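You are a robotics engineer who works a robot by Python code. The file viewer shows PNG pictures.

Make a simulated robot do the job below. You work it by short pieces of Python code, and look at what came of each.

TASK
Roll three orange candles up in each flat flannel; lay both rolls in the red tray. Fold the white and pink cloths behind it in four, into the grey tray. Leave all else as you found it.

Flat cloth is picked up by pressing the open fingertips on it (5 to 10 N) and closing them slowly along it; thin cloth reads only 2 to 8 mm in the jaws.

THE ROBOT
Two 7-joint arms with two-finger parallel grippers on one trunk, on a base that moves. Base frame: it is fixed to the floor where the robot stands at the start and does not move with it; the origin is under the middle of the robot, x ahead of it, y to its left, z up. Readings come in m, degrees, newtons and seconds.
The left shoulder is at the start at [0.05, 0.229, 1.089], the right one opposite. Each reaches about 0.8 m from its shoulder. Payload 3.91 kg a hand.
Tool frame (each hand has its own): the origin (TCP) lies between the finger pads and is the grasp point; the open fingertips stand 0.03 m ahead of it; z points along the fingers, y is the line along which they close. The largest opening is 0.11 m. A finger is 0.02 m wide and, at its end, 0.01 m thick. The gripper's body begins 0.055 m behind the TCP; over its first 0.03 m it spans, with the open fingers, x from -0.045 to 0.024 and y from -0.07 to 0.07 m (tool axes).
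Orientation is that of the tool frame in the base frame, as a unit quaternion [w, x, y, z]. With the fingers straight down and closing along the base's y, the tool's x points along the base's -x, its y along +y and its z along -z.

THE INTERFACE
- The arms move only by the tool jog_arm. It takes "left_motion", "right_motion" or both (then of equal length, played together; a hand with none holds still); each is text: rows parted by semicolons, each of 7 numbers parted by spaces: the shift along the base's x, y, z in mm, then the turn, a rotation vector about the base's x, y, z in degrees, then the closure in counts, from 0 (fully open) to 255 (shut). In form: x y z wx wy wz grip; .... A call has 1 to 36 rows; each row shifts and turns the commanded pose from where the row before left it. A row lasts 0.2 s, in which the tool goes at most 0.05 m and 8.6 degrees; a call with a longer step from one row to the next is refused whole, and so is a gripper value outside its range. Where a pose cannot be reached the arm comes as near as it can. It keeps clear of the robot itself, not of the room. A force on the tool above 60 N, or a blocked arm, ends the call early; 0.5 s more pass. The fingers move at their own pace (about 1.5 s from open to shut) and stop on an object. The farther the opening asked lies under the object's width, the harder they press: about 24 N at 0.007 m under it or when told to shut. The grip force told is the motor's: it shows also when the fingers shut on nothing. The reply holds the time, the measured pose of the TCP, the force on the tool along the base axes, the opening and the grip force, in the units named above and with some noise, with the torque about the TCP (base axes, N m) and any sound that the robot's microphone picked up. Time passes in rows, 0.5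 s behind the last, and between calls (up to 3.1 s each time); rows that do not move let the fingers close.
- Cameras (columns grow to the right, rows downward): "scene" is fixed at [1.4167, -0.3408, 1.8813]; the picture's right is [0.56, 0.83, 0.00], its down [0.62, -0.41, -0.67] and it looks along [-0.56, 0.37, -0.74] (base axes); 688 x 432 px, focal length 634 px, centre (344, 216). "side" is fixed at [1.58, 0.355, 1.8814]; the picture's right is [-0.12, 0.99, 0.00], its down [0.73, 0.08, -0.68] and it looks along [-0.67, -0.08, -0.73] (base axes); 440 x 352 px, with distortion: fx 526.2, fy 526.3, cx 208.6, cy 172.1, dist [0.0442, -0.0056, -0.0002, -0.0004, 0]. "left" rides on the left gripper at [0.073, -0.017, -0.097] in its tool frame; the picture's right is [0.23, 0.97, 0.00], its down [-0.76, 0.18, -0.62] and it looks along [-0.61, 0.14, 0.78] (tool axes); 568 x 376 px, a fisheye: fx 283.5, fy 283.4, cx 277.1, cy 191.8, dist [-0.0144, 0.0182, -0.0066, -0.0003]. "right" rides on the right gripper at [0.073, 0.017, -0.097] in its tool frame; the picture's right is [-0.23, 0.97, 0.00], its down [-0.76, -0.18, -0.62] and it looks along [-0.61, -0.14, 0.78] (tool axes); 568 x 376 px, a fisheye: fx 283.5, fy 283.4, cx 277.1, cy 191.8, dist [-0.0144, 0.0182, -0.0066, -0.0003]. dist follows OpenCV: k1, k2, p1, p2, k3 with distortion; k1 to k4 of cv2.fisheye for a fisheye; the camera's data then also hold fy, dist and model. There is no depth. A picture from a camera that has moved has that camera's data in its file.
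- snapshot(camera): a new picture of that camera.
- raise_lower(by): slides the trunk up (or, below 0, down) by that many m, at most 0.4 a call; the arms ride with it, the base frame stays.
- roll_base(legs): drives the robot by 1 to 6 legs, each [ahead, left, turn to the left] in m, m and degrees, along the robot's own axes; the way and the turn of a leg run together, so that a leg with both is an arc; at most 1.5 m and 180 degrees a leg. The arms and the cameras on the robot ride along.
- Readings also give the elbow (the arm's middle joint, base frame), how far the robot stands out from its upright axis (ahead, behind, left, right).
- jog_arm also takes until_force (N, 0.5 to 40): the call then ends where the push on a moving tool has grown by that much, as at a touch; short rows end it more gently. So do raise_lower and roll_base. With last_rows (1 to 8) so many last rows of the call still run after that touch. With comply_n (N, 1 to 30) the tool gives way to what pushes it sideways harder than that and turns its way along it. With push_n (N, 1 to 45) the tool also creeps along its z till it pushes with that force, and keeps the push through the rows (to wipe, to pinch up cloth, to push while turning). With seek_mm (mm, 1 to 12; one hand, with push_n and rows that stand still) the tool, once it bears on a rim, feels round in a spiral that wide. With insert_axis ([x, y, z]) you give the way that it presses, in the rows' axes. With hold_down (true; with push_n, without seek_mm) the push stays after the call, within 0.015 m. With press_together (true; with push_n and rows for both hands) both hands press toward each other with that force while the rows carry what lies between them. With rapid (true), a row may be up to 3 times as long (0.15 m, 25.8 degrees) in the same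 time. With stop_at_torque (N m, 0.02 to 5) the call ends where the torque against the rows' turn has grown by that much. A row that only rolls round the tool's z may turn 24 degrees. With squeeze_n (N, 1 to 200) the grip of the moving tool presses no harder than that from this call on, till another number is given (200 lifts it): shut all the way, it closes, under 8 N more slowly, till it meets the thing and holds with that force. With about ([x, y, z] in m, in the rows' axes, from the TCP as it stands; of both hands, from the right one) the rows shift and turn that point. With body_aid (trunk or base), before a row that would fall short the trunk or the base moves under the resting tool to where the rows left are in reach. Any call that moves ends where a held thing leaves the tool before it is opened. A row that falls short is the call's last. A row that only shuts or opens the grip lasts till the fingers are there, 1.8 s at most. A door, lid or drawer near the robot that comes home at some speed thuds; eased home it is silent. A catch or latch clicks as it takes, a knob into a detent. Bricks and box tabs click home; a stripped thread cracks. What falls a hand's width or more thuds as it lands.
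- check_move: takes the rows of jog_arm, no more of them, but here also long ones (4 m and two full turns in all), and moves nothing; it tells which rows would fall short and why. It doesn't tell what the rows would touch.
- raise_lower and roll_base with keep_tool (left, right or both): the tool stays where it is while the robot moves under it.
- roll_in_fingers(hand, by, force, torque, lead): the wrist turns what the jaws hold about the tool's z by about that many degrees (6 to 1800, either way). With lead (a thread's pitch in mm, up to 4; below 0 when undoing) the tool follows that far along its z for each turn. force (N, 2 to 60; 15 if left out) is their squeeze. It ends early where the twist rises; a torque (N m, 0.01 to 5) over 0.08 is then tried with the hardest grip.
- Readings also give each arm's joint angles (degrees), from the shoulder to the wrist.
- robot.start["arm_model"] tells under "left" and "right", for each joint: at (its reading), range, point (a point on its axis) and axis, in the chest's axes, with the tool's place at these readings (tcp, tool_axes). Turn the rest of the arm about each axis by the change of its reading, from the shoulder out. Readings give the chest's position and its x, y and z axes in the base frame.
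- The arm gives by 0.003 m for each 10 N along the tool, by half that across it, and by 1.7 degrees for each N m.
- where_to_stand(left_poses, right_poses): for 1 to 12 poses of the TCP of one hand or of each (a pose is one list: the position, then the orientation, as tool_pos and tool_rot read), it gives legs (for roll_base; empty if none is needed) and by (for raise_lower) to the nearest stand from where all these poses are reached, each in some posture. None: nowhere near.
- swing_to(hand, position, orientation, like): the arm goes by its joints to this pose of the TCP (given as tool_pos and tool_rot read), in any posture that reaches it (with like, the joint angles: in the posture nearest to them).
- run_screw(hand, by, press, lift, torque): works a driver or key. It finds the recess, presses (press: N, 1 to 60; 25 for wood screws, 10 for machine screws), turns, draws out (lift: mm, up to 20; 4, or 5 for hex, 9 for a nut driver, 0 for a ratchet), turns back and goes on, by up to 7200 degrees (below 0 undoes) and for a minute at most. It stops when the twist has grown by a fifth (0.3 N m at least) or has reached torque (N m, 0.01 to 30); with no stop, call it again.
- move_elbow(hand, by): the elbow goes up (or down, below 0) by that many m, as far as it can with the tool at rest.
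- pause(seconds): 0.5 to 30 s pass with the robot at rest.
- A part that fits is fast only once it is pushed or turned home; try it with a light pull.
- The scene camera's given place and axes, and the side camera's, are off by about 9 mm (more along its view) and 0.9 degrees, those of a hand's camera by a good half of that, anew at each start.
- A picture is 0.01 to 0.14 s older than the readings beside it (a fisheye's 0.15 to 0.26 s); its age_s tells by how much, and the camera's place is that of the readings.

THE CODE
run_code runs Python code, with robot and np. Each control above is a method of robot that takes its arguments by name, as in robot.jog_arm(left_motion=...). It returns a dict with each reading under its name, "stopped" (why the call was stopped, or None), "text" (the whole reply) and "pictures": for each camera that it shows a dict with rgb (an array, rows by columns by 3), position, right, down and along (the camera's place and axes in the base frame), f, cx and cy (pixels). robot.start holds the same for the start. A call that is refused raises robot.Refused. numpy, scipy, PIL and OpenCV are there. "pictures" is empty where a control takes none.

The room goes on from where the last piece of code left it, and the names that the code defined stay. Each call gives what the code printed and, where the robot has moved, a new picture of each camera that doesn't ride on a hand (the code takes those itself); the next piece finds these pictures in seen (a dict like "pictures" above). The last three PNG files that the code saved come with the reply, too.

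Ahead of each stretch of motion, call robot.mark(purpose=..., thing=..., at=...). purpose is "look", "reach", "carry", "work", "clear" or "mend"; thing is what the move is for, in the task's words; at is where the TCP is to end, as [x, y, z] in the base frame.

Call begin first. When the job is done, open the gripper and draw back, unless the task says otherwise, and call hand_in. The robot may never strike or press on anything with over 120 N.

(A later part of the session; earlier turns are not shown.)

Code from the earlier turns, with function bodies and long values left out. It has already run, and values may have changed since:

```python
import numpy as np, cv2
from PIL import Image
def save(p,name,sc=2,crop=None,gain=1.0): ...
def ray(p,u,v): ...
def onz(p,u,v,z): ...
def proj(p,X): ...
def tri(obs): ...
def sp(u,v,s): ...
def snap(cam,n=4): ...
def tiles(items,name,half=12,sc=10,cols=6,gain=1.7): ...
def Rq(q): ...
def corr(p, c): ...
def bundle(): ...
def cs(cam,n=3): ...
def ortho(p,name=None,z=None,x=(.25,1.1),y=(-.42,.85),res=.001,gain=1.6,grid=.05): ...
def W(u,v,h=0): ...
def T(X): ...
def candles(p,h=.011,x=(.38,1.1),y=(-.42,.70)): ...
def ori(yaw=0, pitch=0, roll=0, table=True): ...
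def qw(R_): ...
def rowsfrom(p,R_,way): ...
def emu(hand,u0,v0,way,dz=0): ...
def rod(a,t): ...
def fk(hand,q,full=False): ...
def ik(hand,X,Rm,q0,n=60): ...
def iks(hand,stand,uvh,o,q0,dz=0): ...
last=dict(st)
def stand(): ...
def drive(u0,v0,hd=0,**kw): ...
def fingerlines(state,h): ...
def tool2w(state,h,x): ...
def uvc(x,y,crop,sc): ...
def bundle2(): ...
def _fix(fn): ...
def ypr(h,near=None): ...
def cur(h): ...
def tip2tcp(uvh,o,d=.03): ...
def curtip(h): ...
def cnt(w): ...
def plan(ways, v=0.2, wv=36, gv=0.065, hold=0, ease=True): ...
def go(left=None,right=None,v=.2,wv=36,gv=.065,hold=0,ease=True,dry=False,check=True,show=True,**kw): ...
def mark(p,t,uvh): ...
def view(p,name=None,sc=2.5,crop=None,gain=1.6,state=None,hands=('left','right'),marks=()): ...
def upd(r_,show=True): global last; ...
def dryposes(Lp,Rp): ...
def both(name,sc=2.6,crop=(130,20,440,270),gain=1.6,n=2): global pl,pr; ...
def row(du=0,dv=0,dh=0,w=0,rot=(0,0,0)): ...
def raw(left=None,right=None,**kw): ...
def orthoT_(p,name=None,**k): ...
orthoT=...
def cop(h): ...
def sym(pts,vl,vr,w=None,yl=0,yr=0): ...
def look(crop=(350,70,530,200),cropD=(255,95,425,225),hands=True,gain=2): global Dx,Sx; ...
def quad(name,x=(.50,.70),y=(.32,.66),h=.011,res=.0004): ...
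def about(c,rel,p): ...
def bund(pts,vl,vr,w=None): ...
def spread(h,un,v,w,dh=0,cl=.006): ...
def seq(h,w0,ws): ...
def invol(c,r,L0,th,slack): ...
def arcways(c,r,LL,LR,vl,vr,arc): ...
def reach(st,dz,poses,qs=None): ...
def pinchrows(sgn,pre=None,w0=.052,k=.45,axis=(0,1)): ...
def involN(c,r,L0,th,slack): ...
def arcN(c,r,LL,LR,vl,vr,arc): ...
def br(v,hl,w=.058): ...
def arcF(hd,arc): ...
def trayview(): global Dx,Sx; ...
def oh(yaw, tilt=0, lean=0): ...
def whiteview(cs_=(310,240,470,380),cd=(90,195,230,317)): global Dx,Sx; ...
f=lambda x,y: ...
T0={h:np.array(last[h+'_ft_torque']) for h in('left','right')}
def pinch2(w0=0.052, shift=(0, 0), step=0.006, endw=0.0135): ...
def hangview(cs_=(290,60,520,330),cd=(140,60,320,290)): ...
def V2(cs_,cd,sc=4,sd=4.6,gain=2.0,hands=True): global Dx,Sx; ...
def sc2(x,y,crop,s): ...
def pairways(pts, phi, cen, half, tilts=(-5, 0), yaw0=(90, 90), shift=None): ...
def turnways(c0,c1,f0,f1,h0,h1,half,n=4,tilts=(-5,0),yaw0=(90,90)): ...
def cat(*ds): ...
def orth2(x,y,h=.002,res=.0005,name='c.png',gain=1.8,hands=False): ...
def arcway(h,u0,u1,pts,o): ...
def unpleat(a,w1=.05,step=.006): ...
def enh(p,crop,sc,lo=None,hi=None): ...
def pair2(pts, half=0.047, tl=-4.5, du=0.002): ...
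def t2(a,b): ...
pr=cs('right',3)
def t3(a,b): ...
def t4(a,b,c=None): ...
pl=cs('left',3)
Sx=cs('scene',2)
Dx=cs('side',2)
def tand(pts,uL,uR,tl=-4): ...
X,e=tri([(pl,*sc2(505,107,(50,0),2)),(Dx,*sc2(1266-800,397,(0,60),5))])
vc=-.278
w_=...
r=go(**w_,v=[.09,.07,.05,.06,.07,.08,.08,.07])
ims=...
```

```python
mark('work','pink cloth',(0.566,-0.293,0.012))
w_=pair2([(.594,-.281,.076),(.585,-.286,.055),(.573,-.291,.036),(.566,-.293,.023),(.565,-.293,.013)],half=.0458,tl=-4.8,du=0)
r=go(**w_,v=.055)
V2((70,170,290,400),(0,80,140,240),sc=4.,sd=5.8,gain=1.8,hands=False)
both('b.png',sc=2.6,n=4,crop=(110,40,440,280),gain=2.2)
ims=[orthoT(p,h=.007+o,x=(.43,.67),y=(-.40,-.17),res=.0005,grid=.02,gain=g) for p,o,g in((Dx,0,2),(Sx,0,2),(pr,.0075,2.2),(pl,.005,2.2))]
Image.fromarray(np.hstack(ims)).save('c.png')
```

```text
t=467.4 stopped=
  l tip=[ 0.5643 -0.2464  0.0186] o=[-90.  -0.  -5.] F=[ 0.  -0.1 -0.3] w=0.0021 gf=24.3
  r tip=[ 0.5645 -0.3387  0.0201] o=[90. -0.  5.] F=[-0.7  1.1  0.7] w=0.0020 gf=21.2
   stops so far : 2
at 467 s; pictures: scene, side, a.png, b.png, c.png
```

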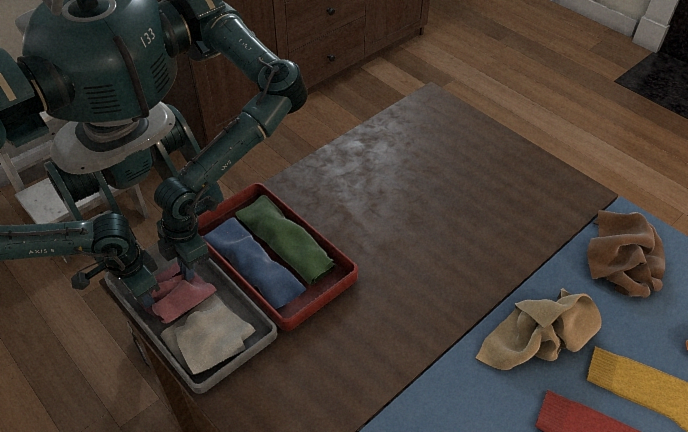

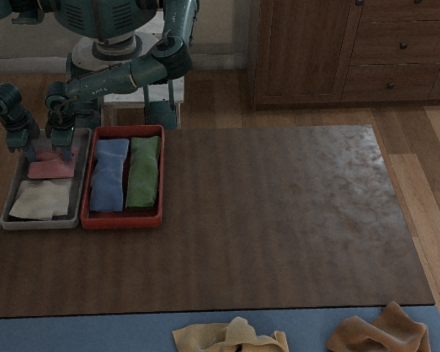

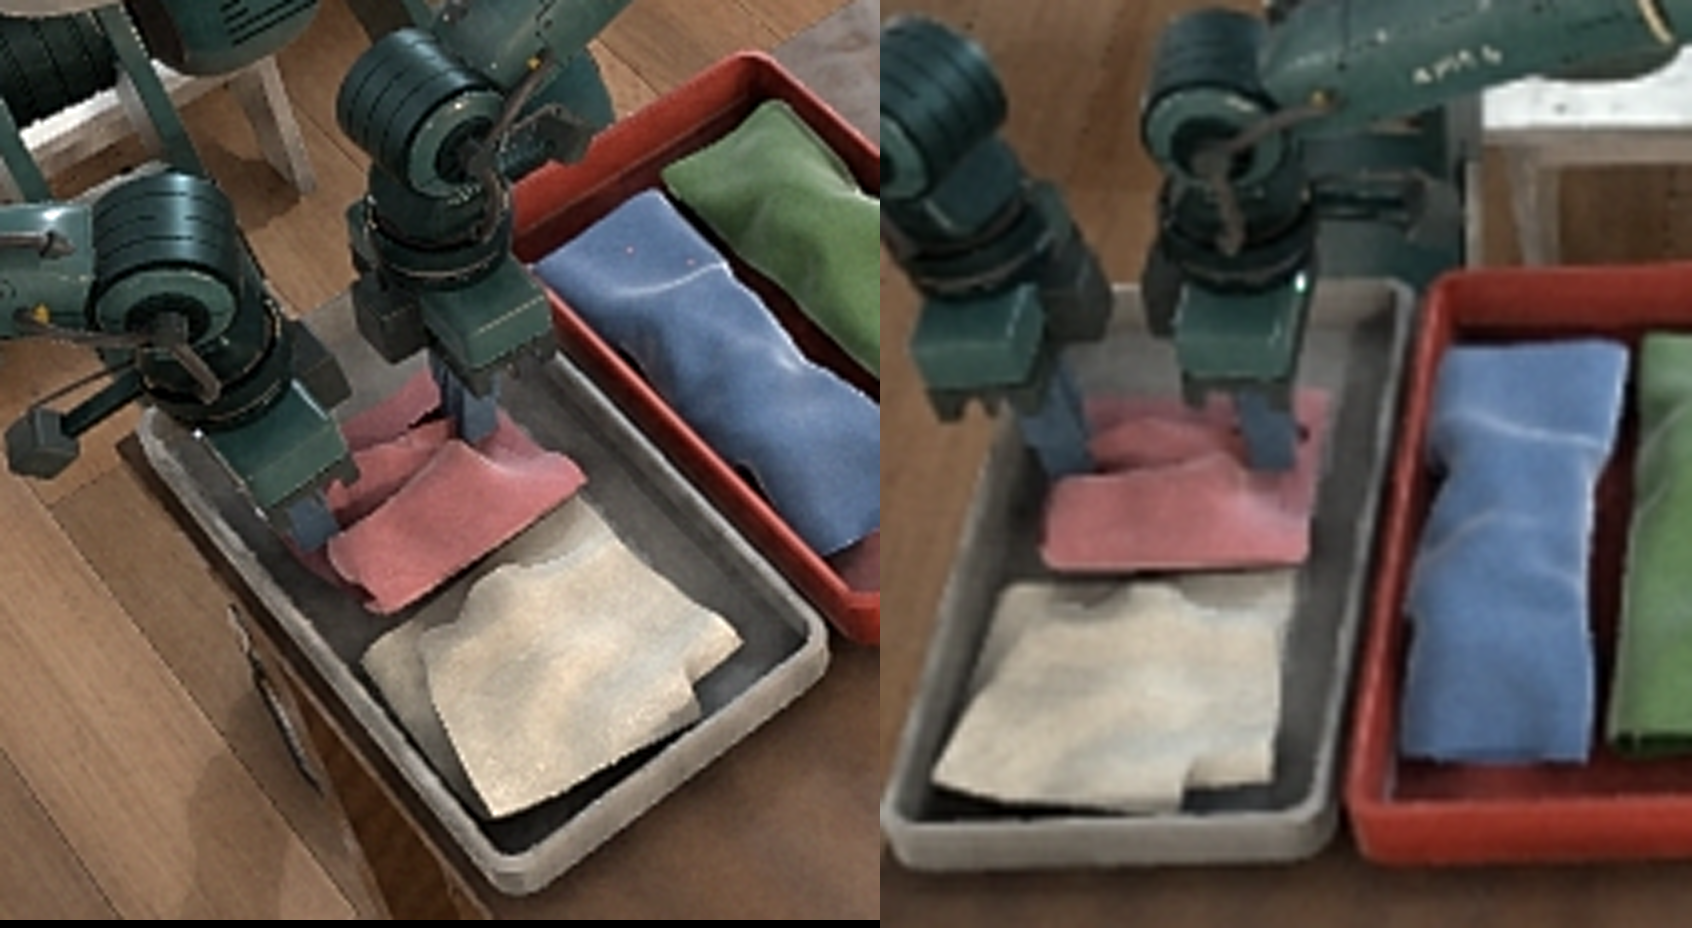

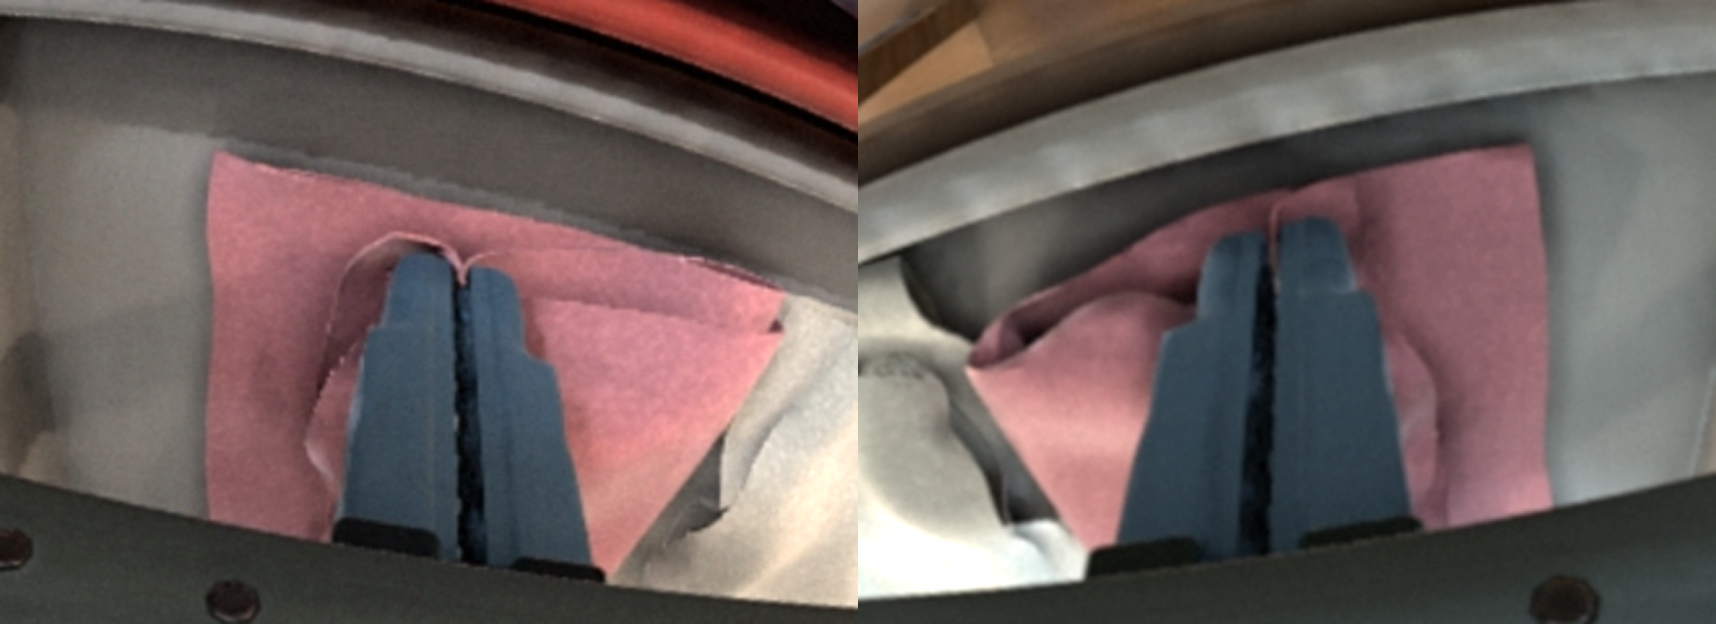

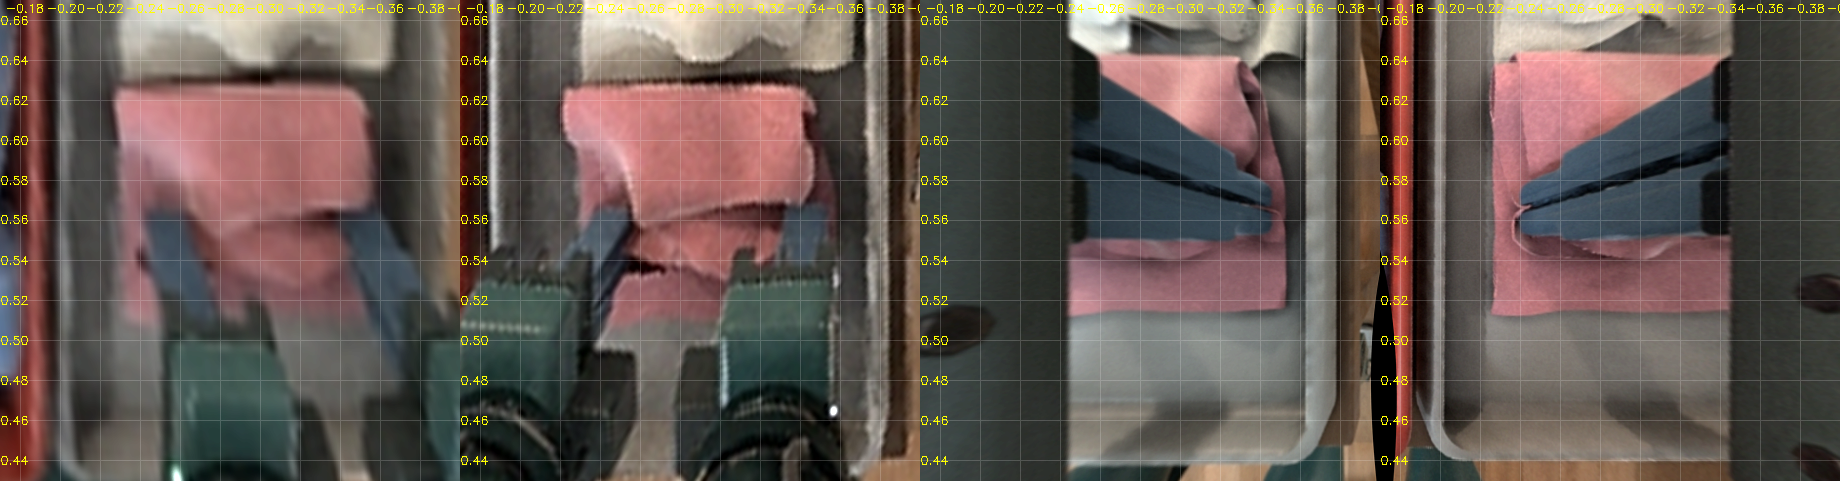

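```python
for h in('left','right'): T0[h]=np.array(last[h+'_ft_torque'])
r=raw(left=[row(du=-.004,dh=-.0015),row(du=-.002,dh=-.003,rot=(0,-.2,0)),row(dh=-.001),row(),row(),row()],right=[row(du=-.004,dh=-.0015,rot=(0,.4,0)),row(du=-.002,dh=-.003,rot=(0,.4,0)),row(dh=-.001),row(),row(),row()],push_n=6)
rows=unpleat((-1,0),.0196)
r=raw(left=rows,right=rows,push_n=6)
print(cop('left'),cop('right'),ypr('left'),ypr('right'))
V2((70,170,290,400),(0,80,140,240),sc=4.,sd=5.8,gain=1.8,hands=False)
both('b.png',sc=2.6,n=4,crop=(110,40,440,280),gain=2.2)
```

```text
t=468.9 stopped=
  l tip=[ 0.5592 -0.2469  0.0124] o=[-90.  -0.  -5.] F=[ 1.5 -0.1  5. ] w=0.0021 gf=24.1
  r tip=[ 0.5587 -0.3389  0.0142] o=[90.  0.  5.] F=[0.7 1.6 5.2] w=0.0020 gf=20.6
   left_mean force : [1.68, 0.64, 8.39]
   right_mean force : [1.28, 0.36, 8.3]
   stops so far : 2
t=469.9 stopped=
  l tip=[ 0.5505 -0.247   0.0121] o=[-90.  -0.  -5.] F=[0.7 1.  4.9] w=0.0195 gf=0.0
  r tip=[ 0.5499 -0.3391  0.0142] o=[90.  0.  5.] F=[1.  0.6 5. ] w=0.0192 gf=0.0
   stops so far : 2
(array([-0.008 ,  0.0032]), array([ 0.04,  0.01, -0.02])) (array([-0.0076,  0.0035]), array([0.03, 0.01, 0.  ])) [-89.8214916   -0.39349544  -4.82209021] [89.59866051  0.20723607  4.81015637]
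at 470 s; pictures: scene, side, a.png, b.png
```

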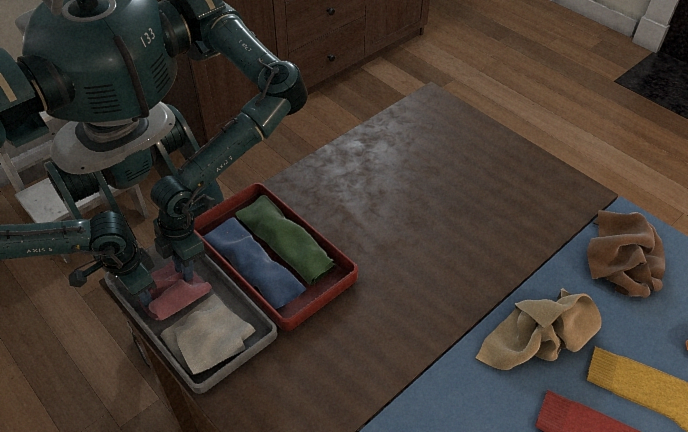

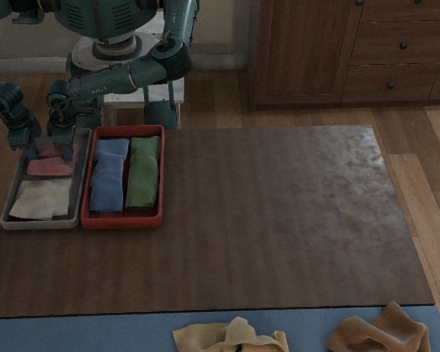

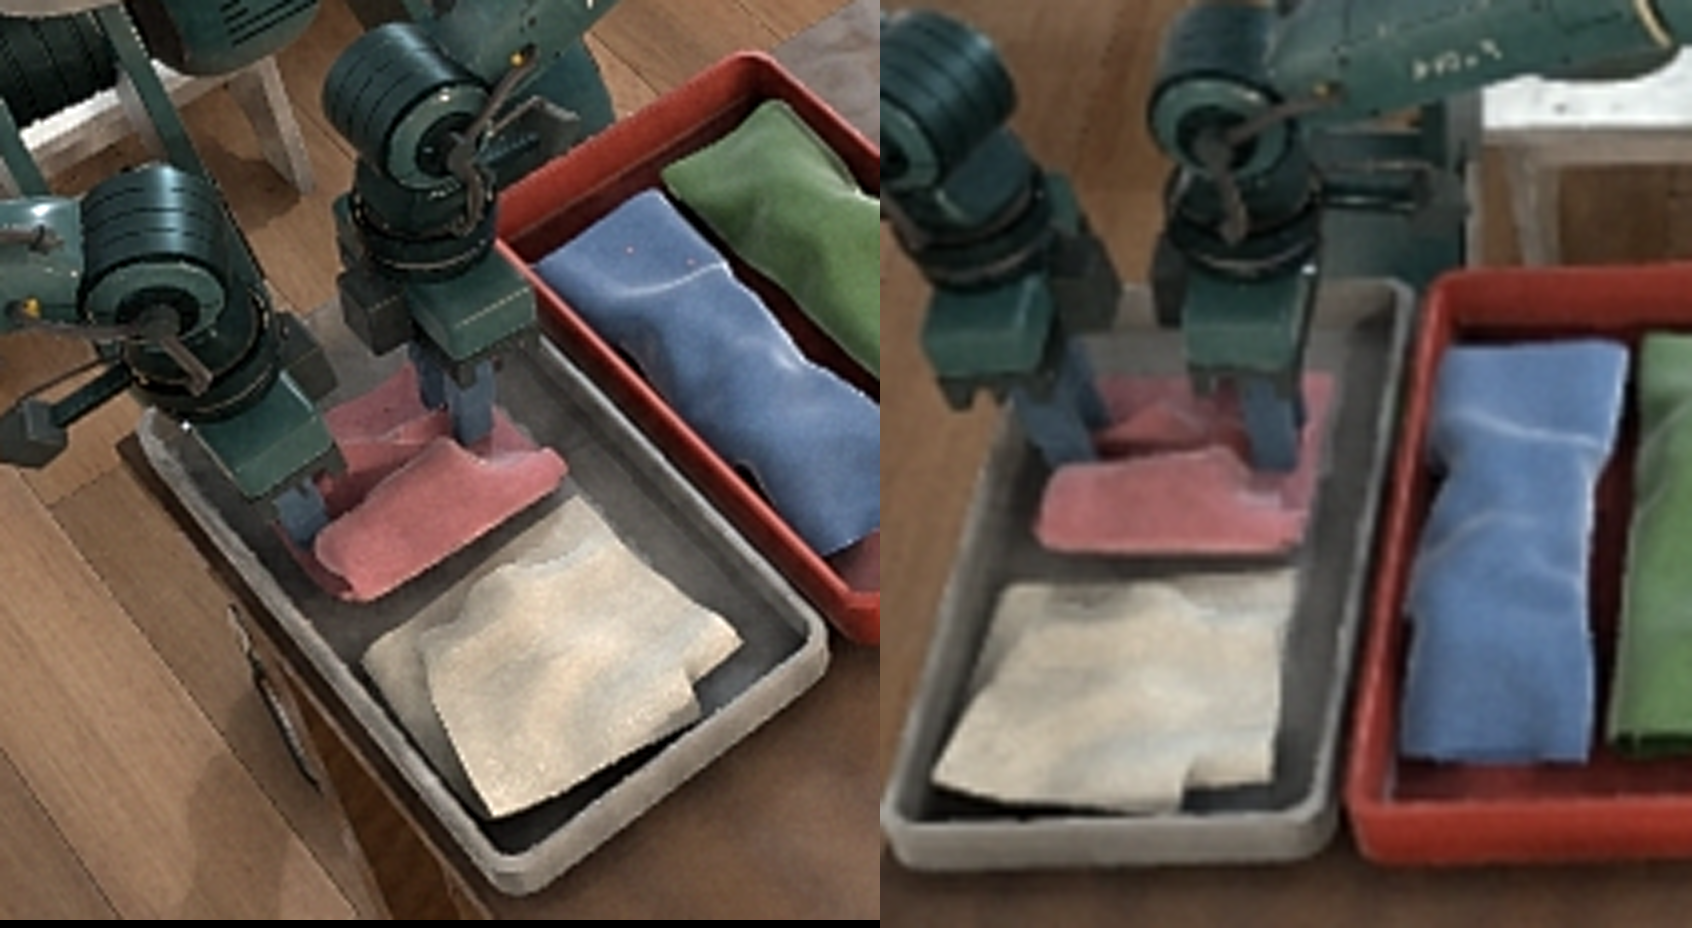

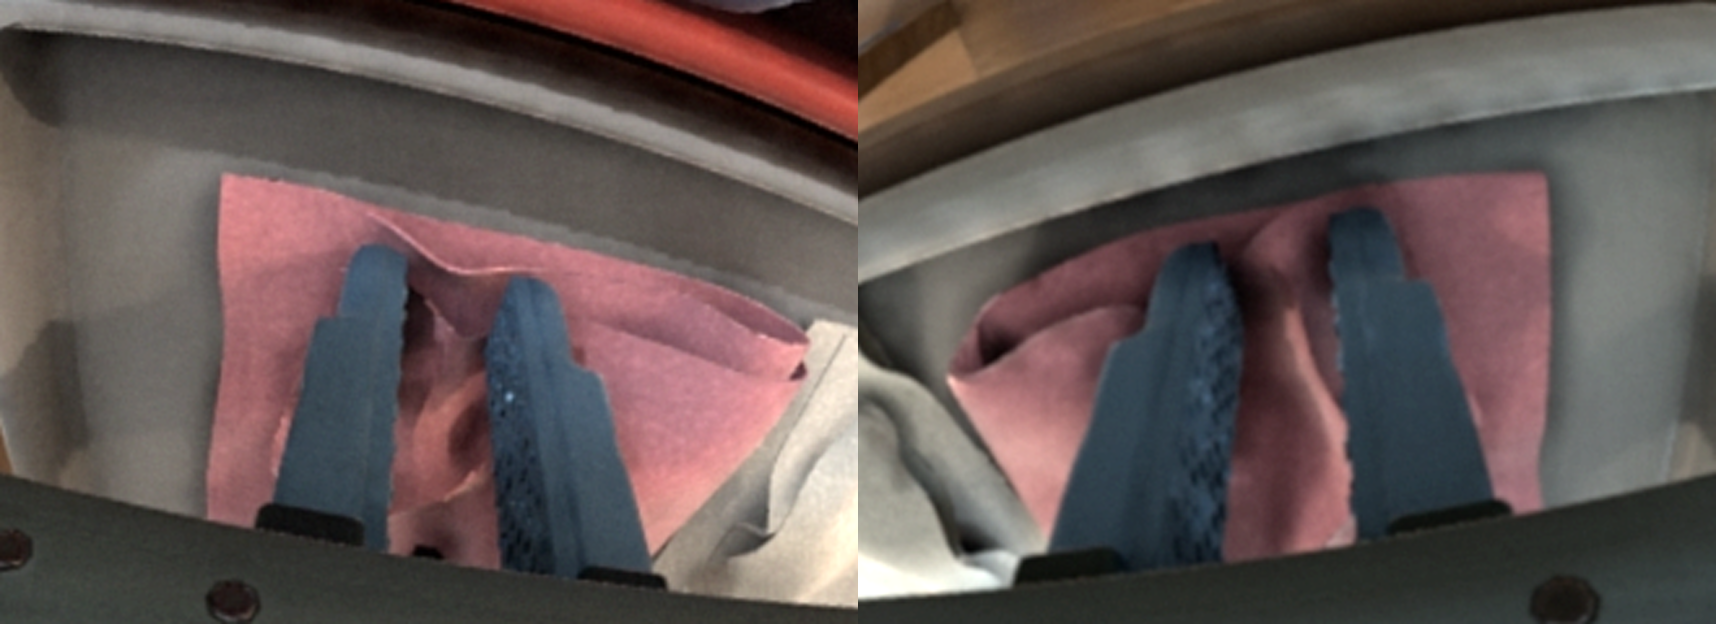

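```python
rows=[row(w=.0195,rot=(0,.3,0))]+[row(du=-.003,w=.0195+.006*i) for i in(1,2,3,4)]+[row(du=-.002,w=.0475)]
r=raw(left=rows,right=rows,push_n=6)
print(cop('left'),cop('right'),ypr('left'),ypr('right'))
V2((70,170,290,400),(0,80,140,240),sc=4.,sd=5.8,gain=1.8,hands=False)
both('b.png',sc=2.6,n=4,crop=(110,40,440,280),gain=2.2)
```

```text
t=471.4 stopped=
  l tip=[ 0.5371 -0.2469  0.0121] o=[-90.  -0.  -5.] F=[1.3 1.3 5.3] w=0.0472 gf=0.1
  r tip=[ 0.536  -0.3388  0.0138] o=[90.  0.  5.] F=[1.1 0.7 5. ] w=0.0472 gf=0.1
   stops so far : 2
(array([-0.0014,  0.0023]), array([ 0.05, -0.04, -0.01])) (array([ 0.0073, -0.0013]), array([ 0.01, -0.07,  0.  ])) [-89.82850701  -0.22001919  -4.97230885] [89.60202119  0.28215358  4.89692728]
at 471 s; pictures: scene, side, a.png, b.png
```

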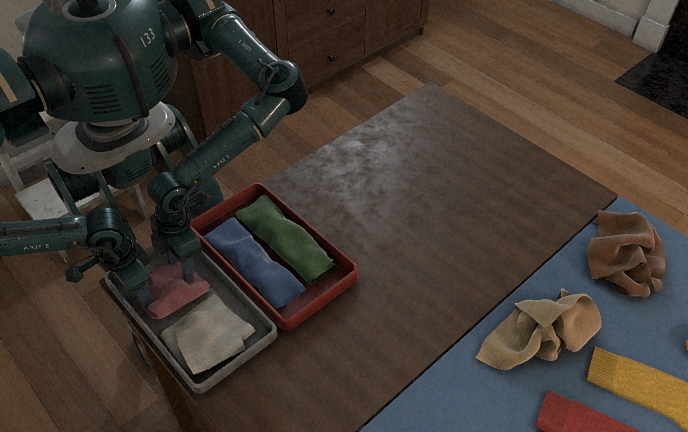

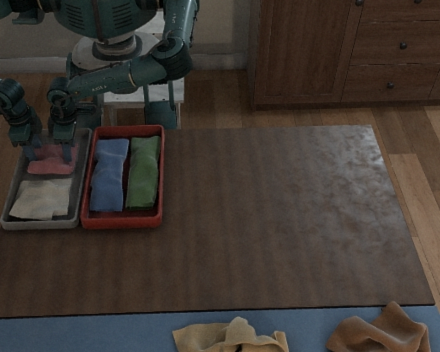

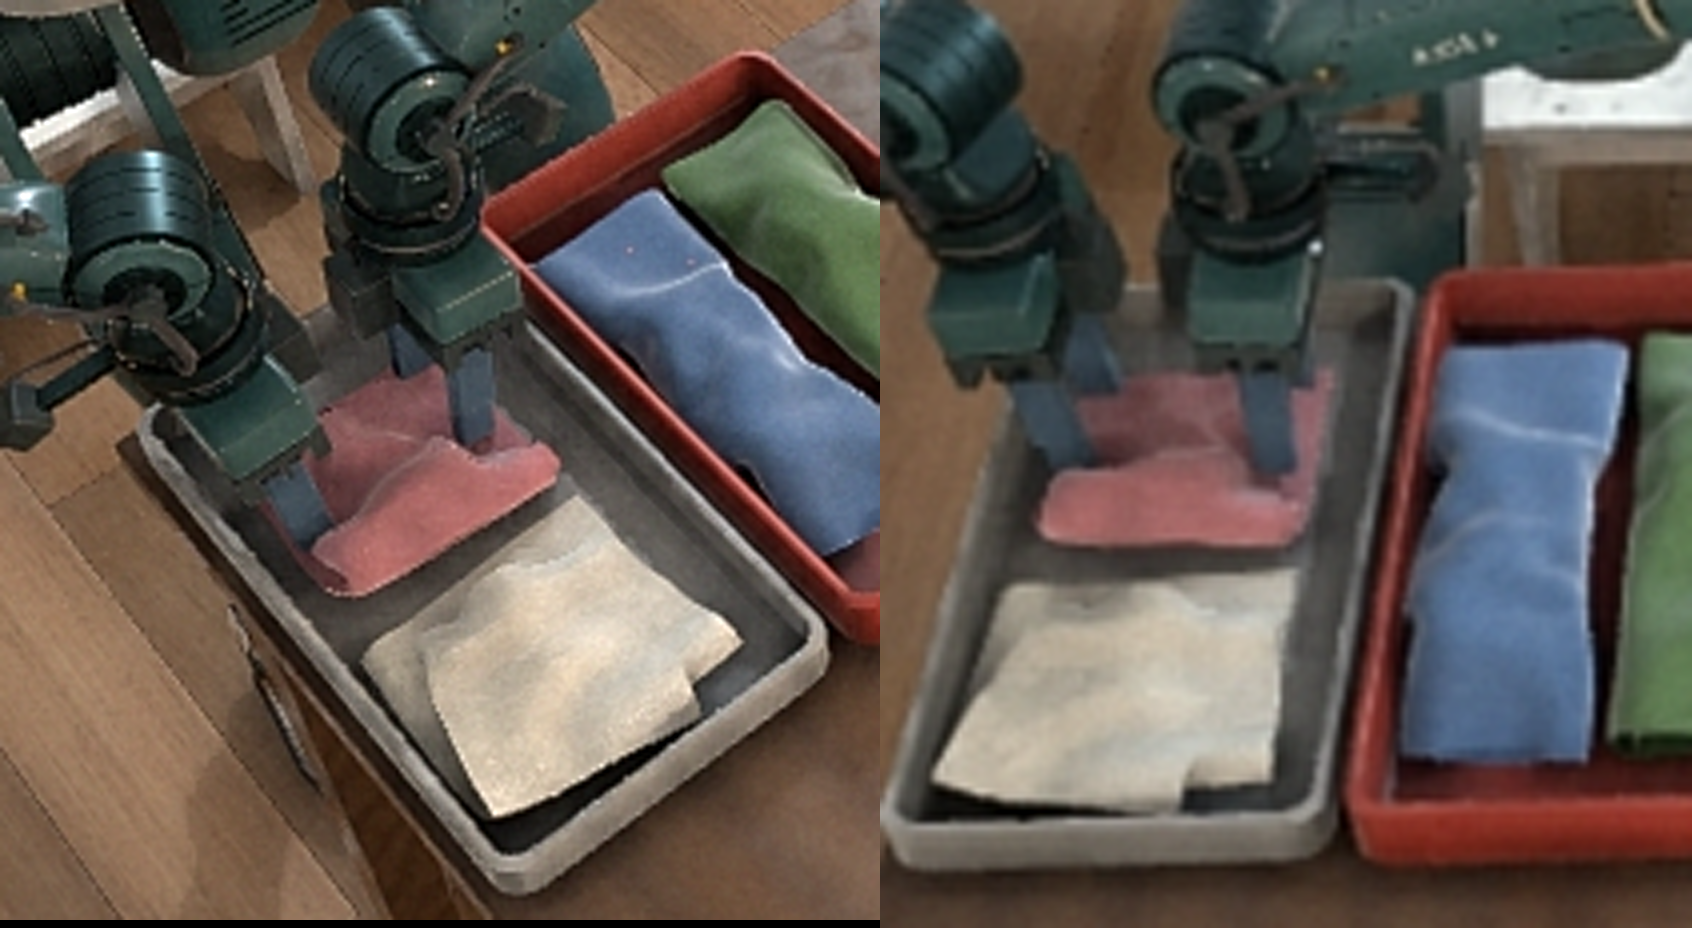

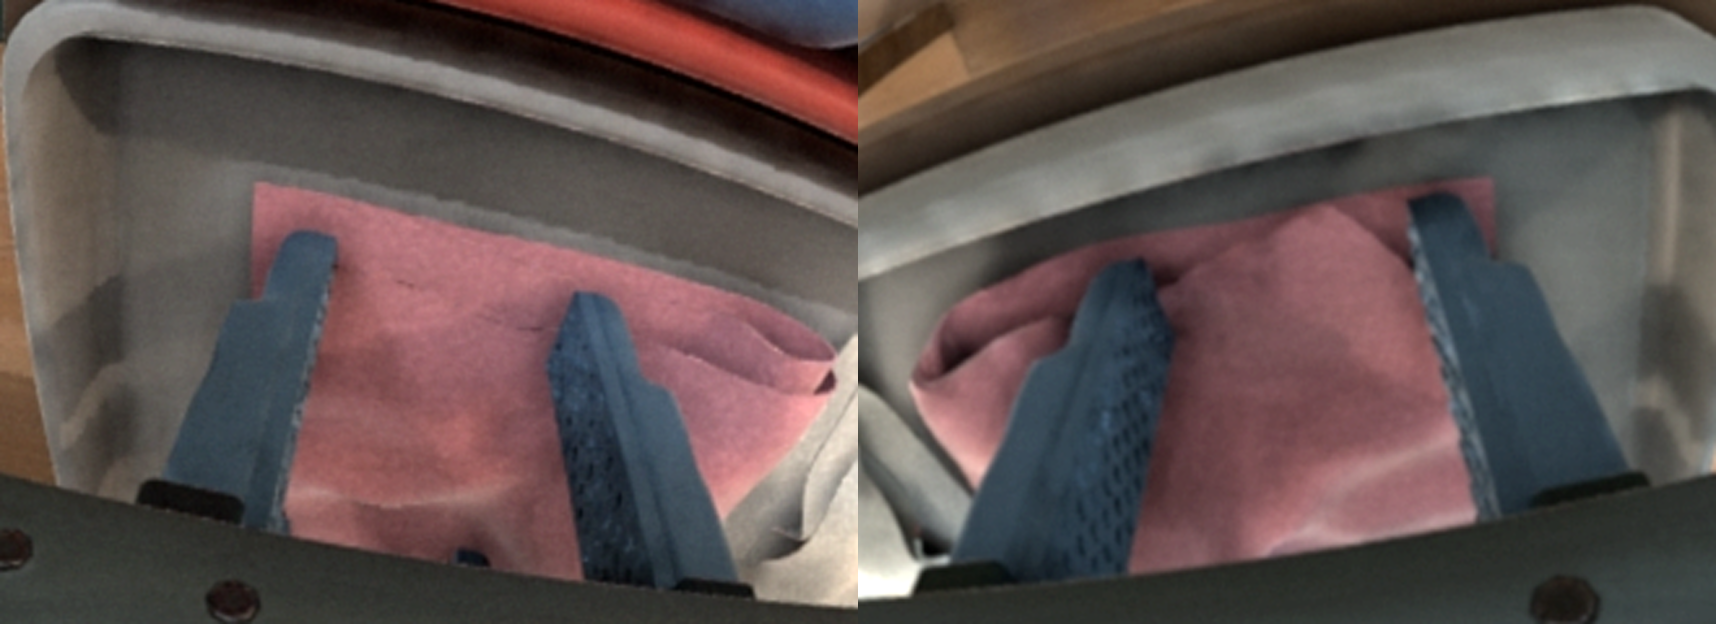

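```python
mark('clear','pink cloth',(0.53,-0.29,0.09))
r=go(left=[((.537,-.247,.032),None,None),((.53,-.238,.09),None,None)],right=[((.536,-.339,.033),None,None),((.53,-.34,.09),None,None)],v=.12)
V2((90,220,290,400),(0,110,110,240),sc=5.,sd=7,gain=1.9,hands=False)
pr=cs('right',6);pl=cs('left',6)
a=view(pl,sc=3.,crop=(150,40,470,270),gain=2.1);b=view(pr,sc=3.,crop=(80,30,400,260),gain=2.2)
Image.fromarray(np.hstack([a,b])).save('d.png')
ims=[orthoT(p,h=.009+o,x=(.43,.80),y=(-.40,-.17),res=.0005,grid=.02,gain=g) for p,o,g in((Dx,0,2),(Sx,0,2),(pr,.0075,2.),(pl,.005,2.))]
Image.fromarray(np.hstack(ims)).save('c.png')
```

```text
t=472.9 stopped=
  l tip=[ 0.5283 -0.2379  0.0877] o=[-90.  -0.  -5.] F=[-0.3  0.6 -0.2] w=0.0476 gf=0.0
  r tip=[ 0.529  -0.3401  0.0875] o=[90.  1.  5.] F=[-0.4  0.4  0.4] w=0.0472 gf=0.0
   stops so far : 2
at 473 s; pictures: scene, side, a.png, d.png, c.png
```

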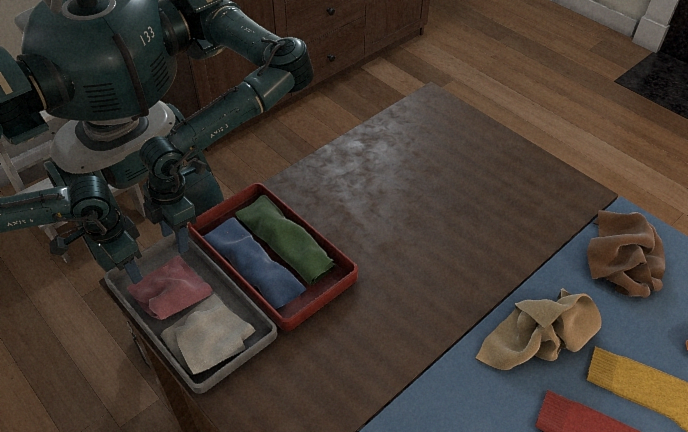

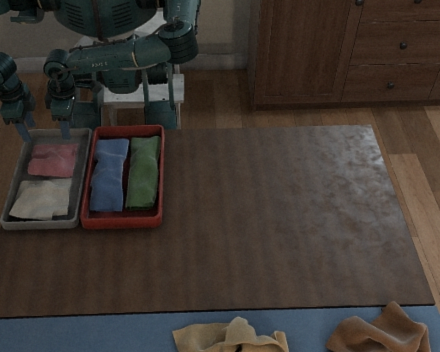

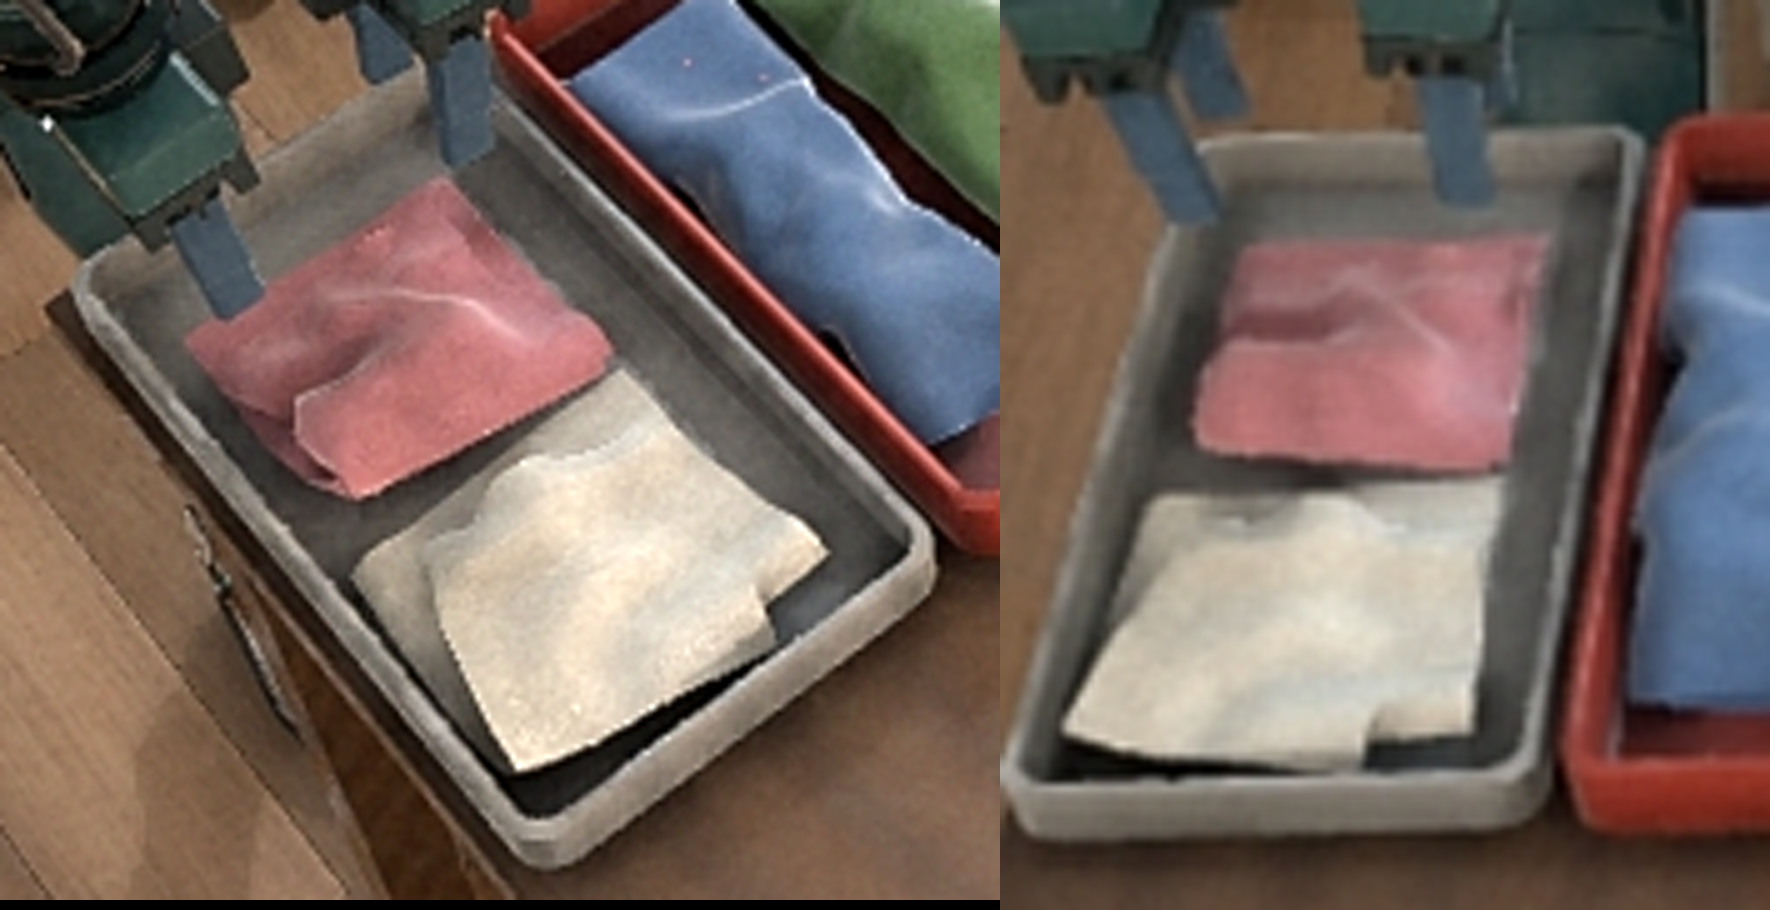

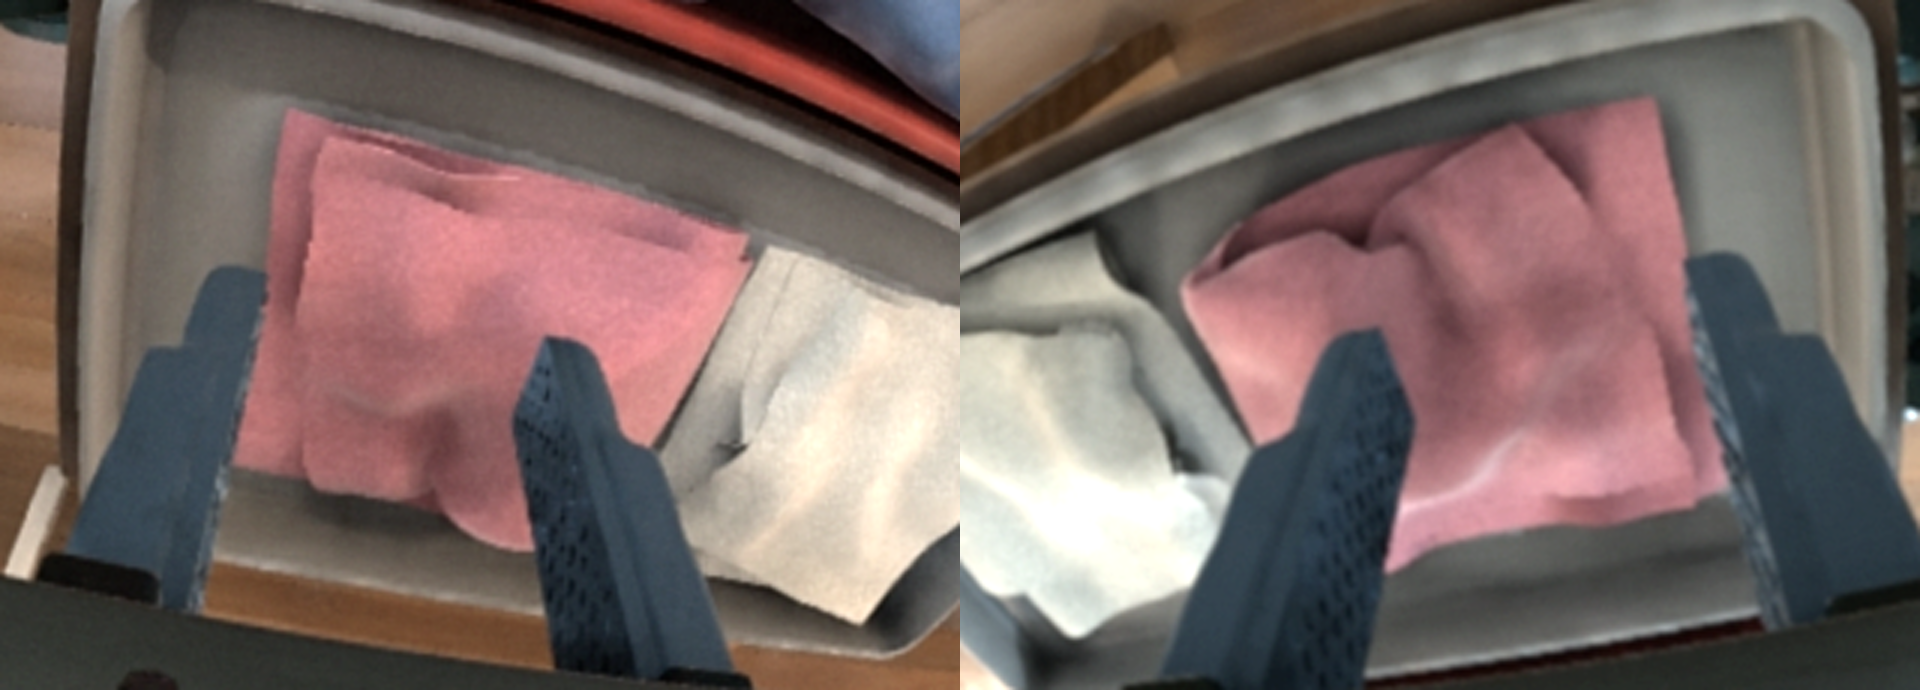

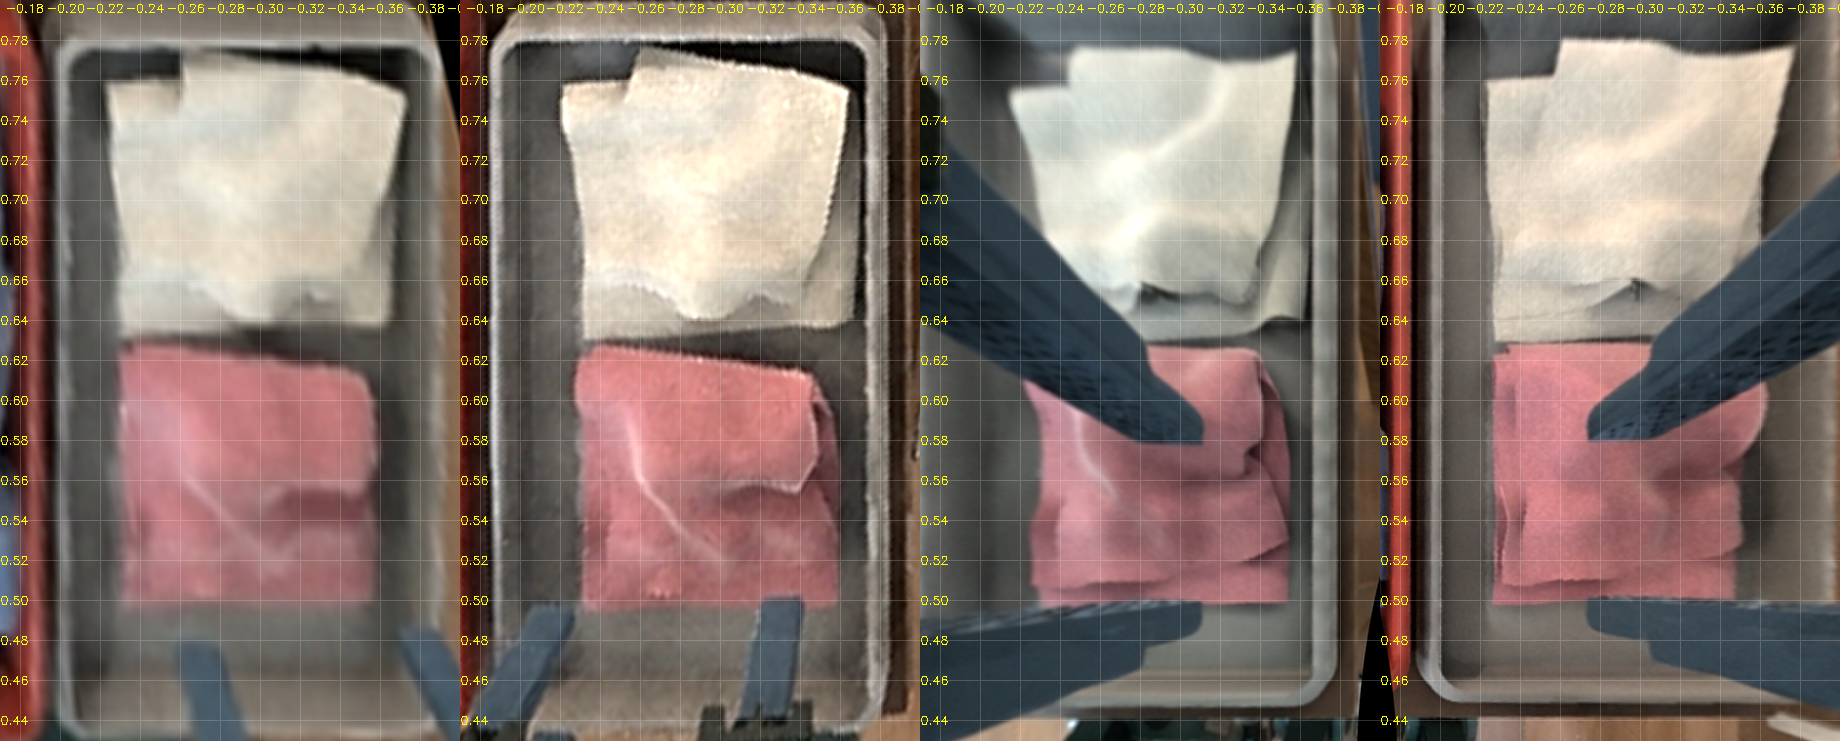

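```python
def t5(a,b):
    X,e=tri([(Sx,*sc2(*a,(90,220),5)),(Dx,*sc2(b[0]-1000,b[1],(0,110),7))]); return T(X).round(4),e
for nm,a,b in(('hump',(297,397),(1213,350)),('pink fold corner',(345,490),(1200,440)),('ridge',(470,300),(1410,312)),('pink open corner',(612,352),(1508,468)),('white fold corner',(515,770),(1063,733)),('white outer',(775,640),(1365,765))):
    print(nm,*t5(a,b))
X,e=tri([(Sx,*sc2(297,397,(90,220),5)),(pr,*sc2(1365-960,247,(80,30),3))]);print('hump by hand cam',T(X).round(4),e)
X,e=tri([(Sx,*sc2(228,398,(90,220),5)),(pr,*sc2(1513-960,125,(80,30),3))]);print('top corner',T(X).round(4),e)
Sx=cs('scene',12)
view(Sx,'a.png',sc=11,crop=(118,245,228,330),gain=2.3)
view(pr,'b.png',sc=5,crop=(140,45,350,240),gain=2.4);
```

```text
hump [ 0.5794 -0.3445  0.0355] [0.0045, 0.0045]
pink fold corner [ 0.6125 -0.3486  0.0155] [0.0018, 0.0018]
ridge [ 0.5834 -0.2671  0.047 ] [0.004, 0.004]
pink open corner [ 0.6214 -0.23    0.0052] [0.002, 0.002]
white fold corner [ 0.7615 -0.3665  0.02  ] [0.0009, 0.0009]
white outer [ 0.7735 -0.2594  0.0087] [0.0012, 0.0012]
hump by hand cam [ 0.5691 -0.3405  0.0297] [0.0012, 0.0012]
top corner [ 0.5324 -0.3546  0.0062] [0.0039, 0.0039]
at 473 s; pictures: a.png, b.png
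```

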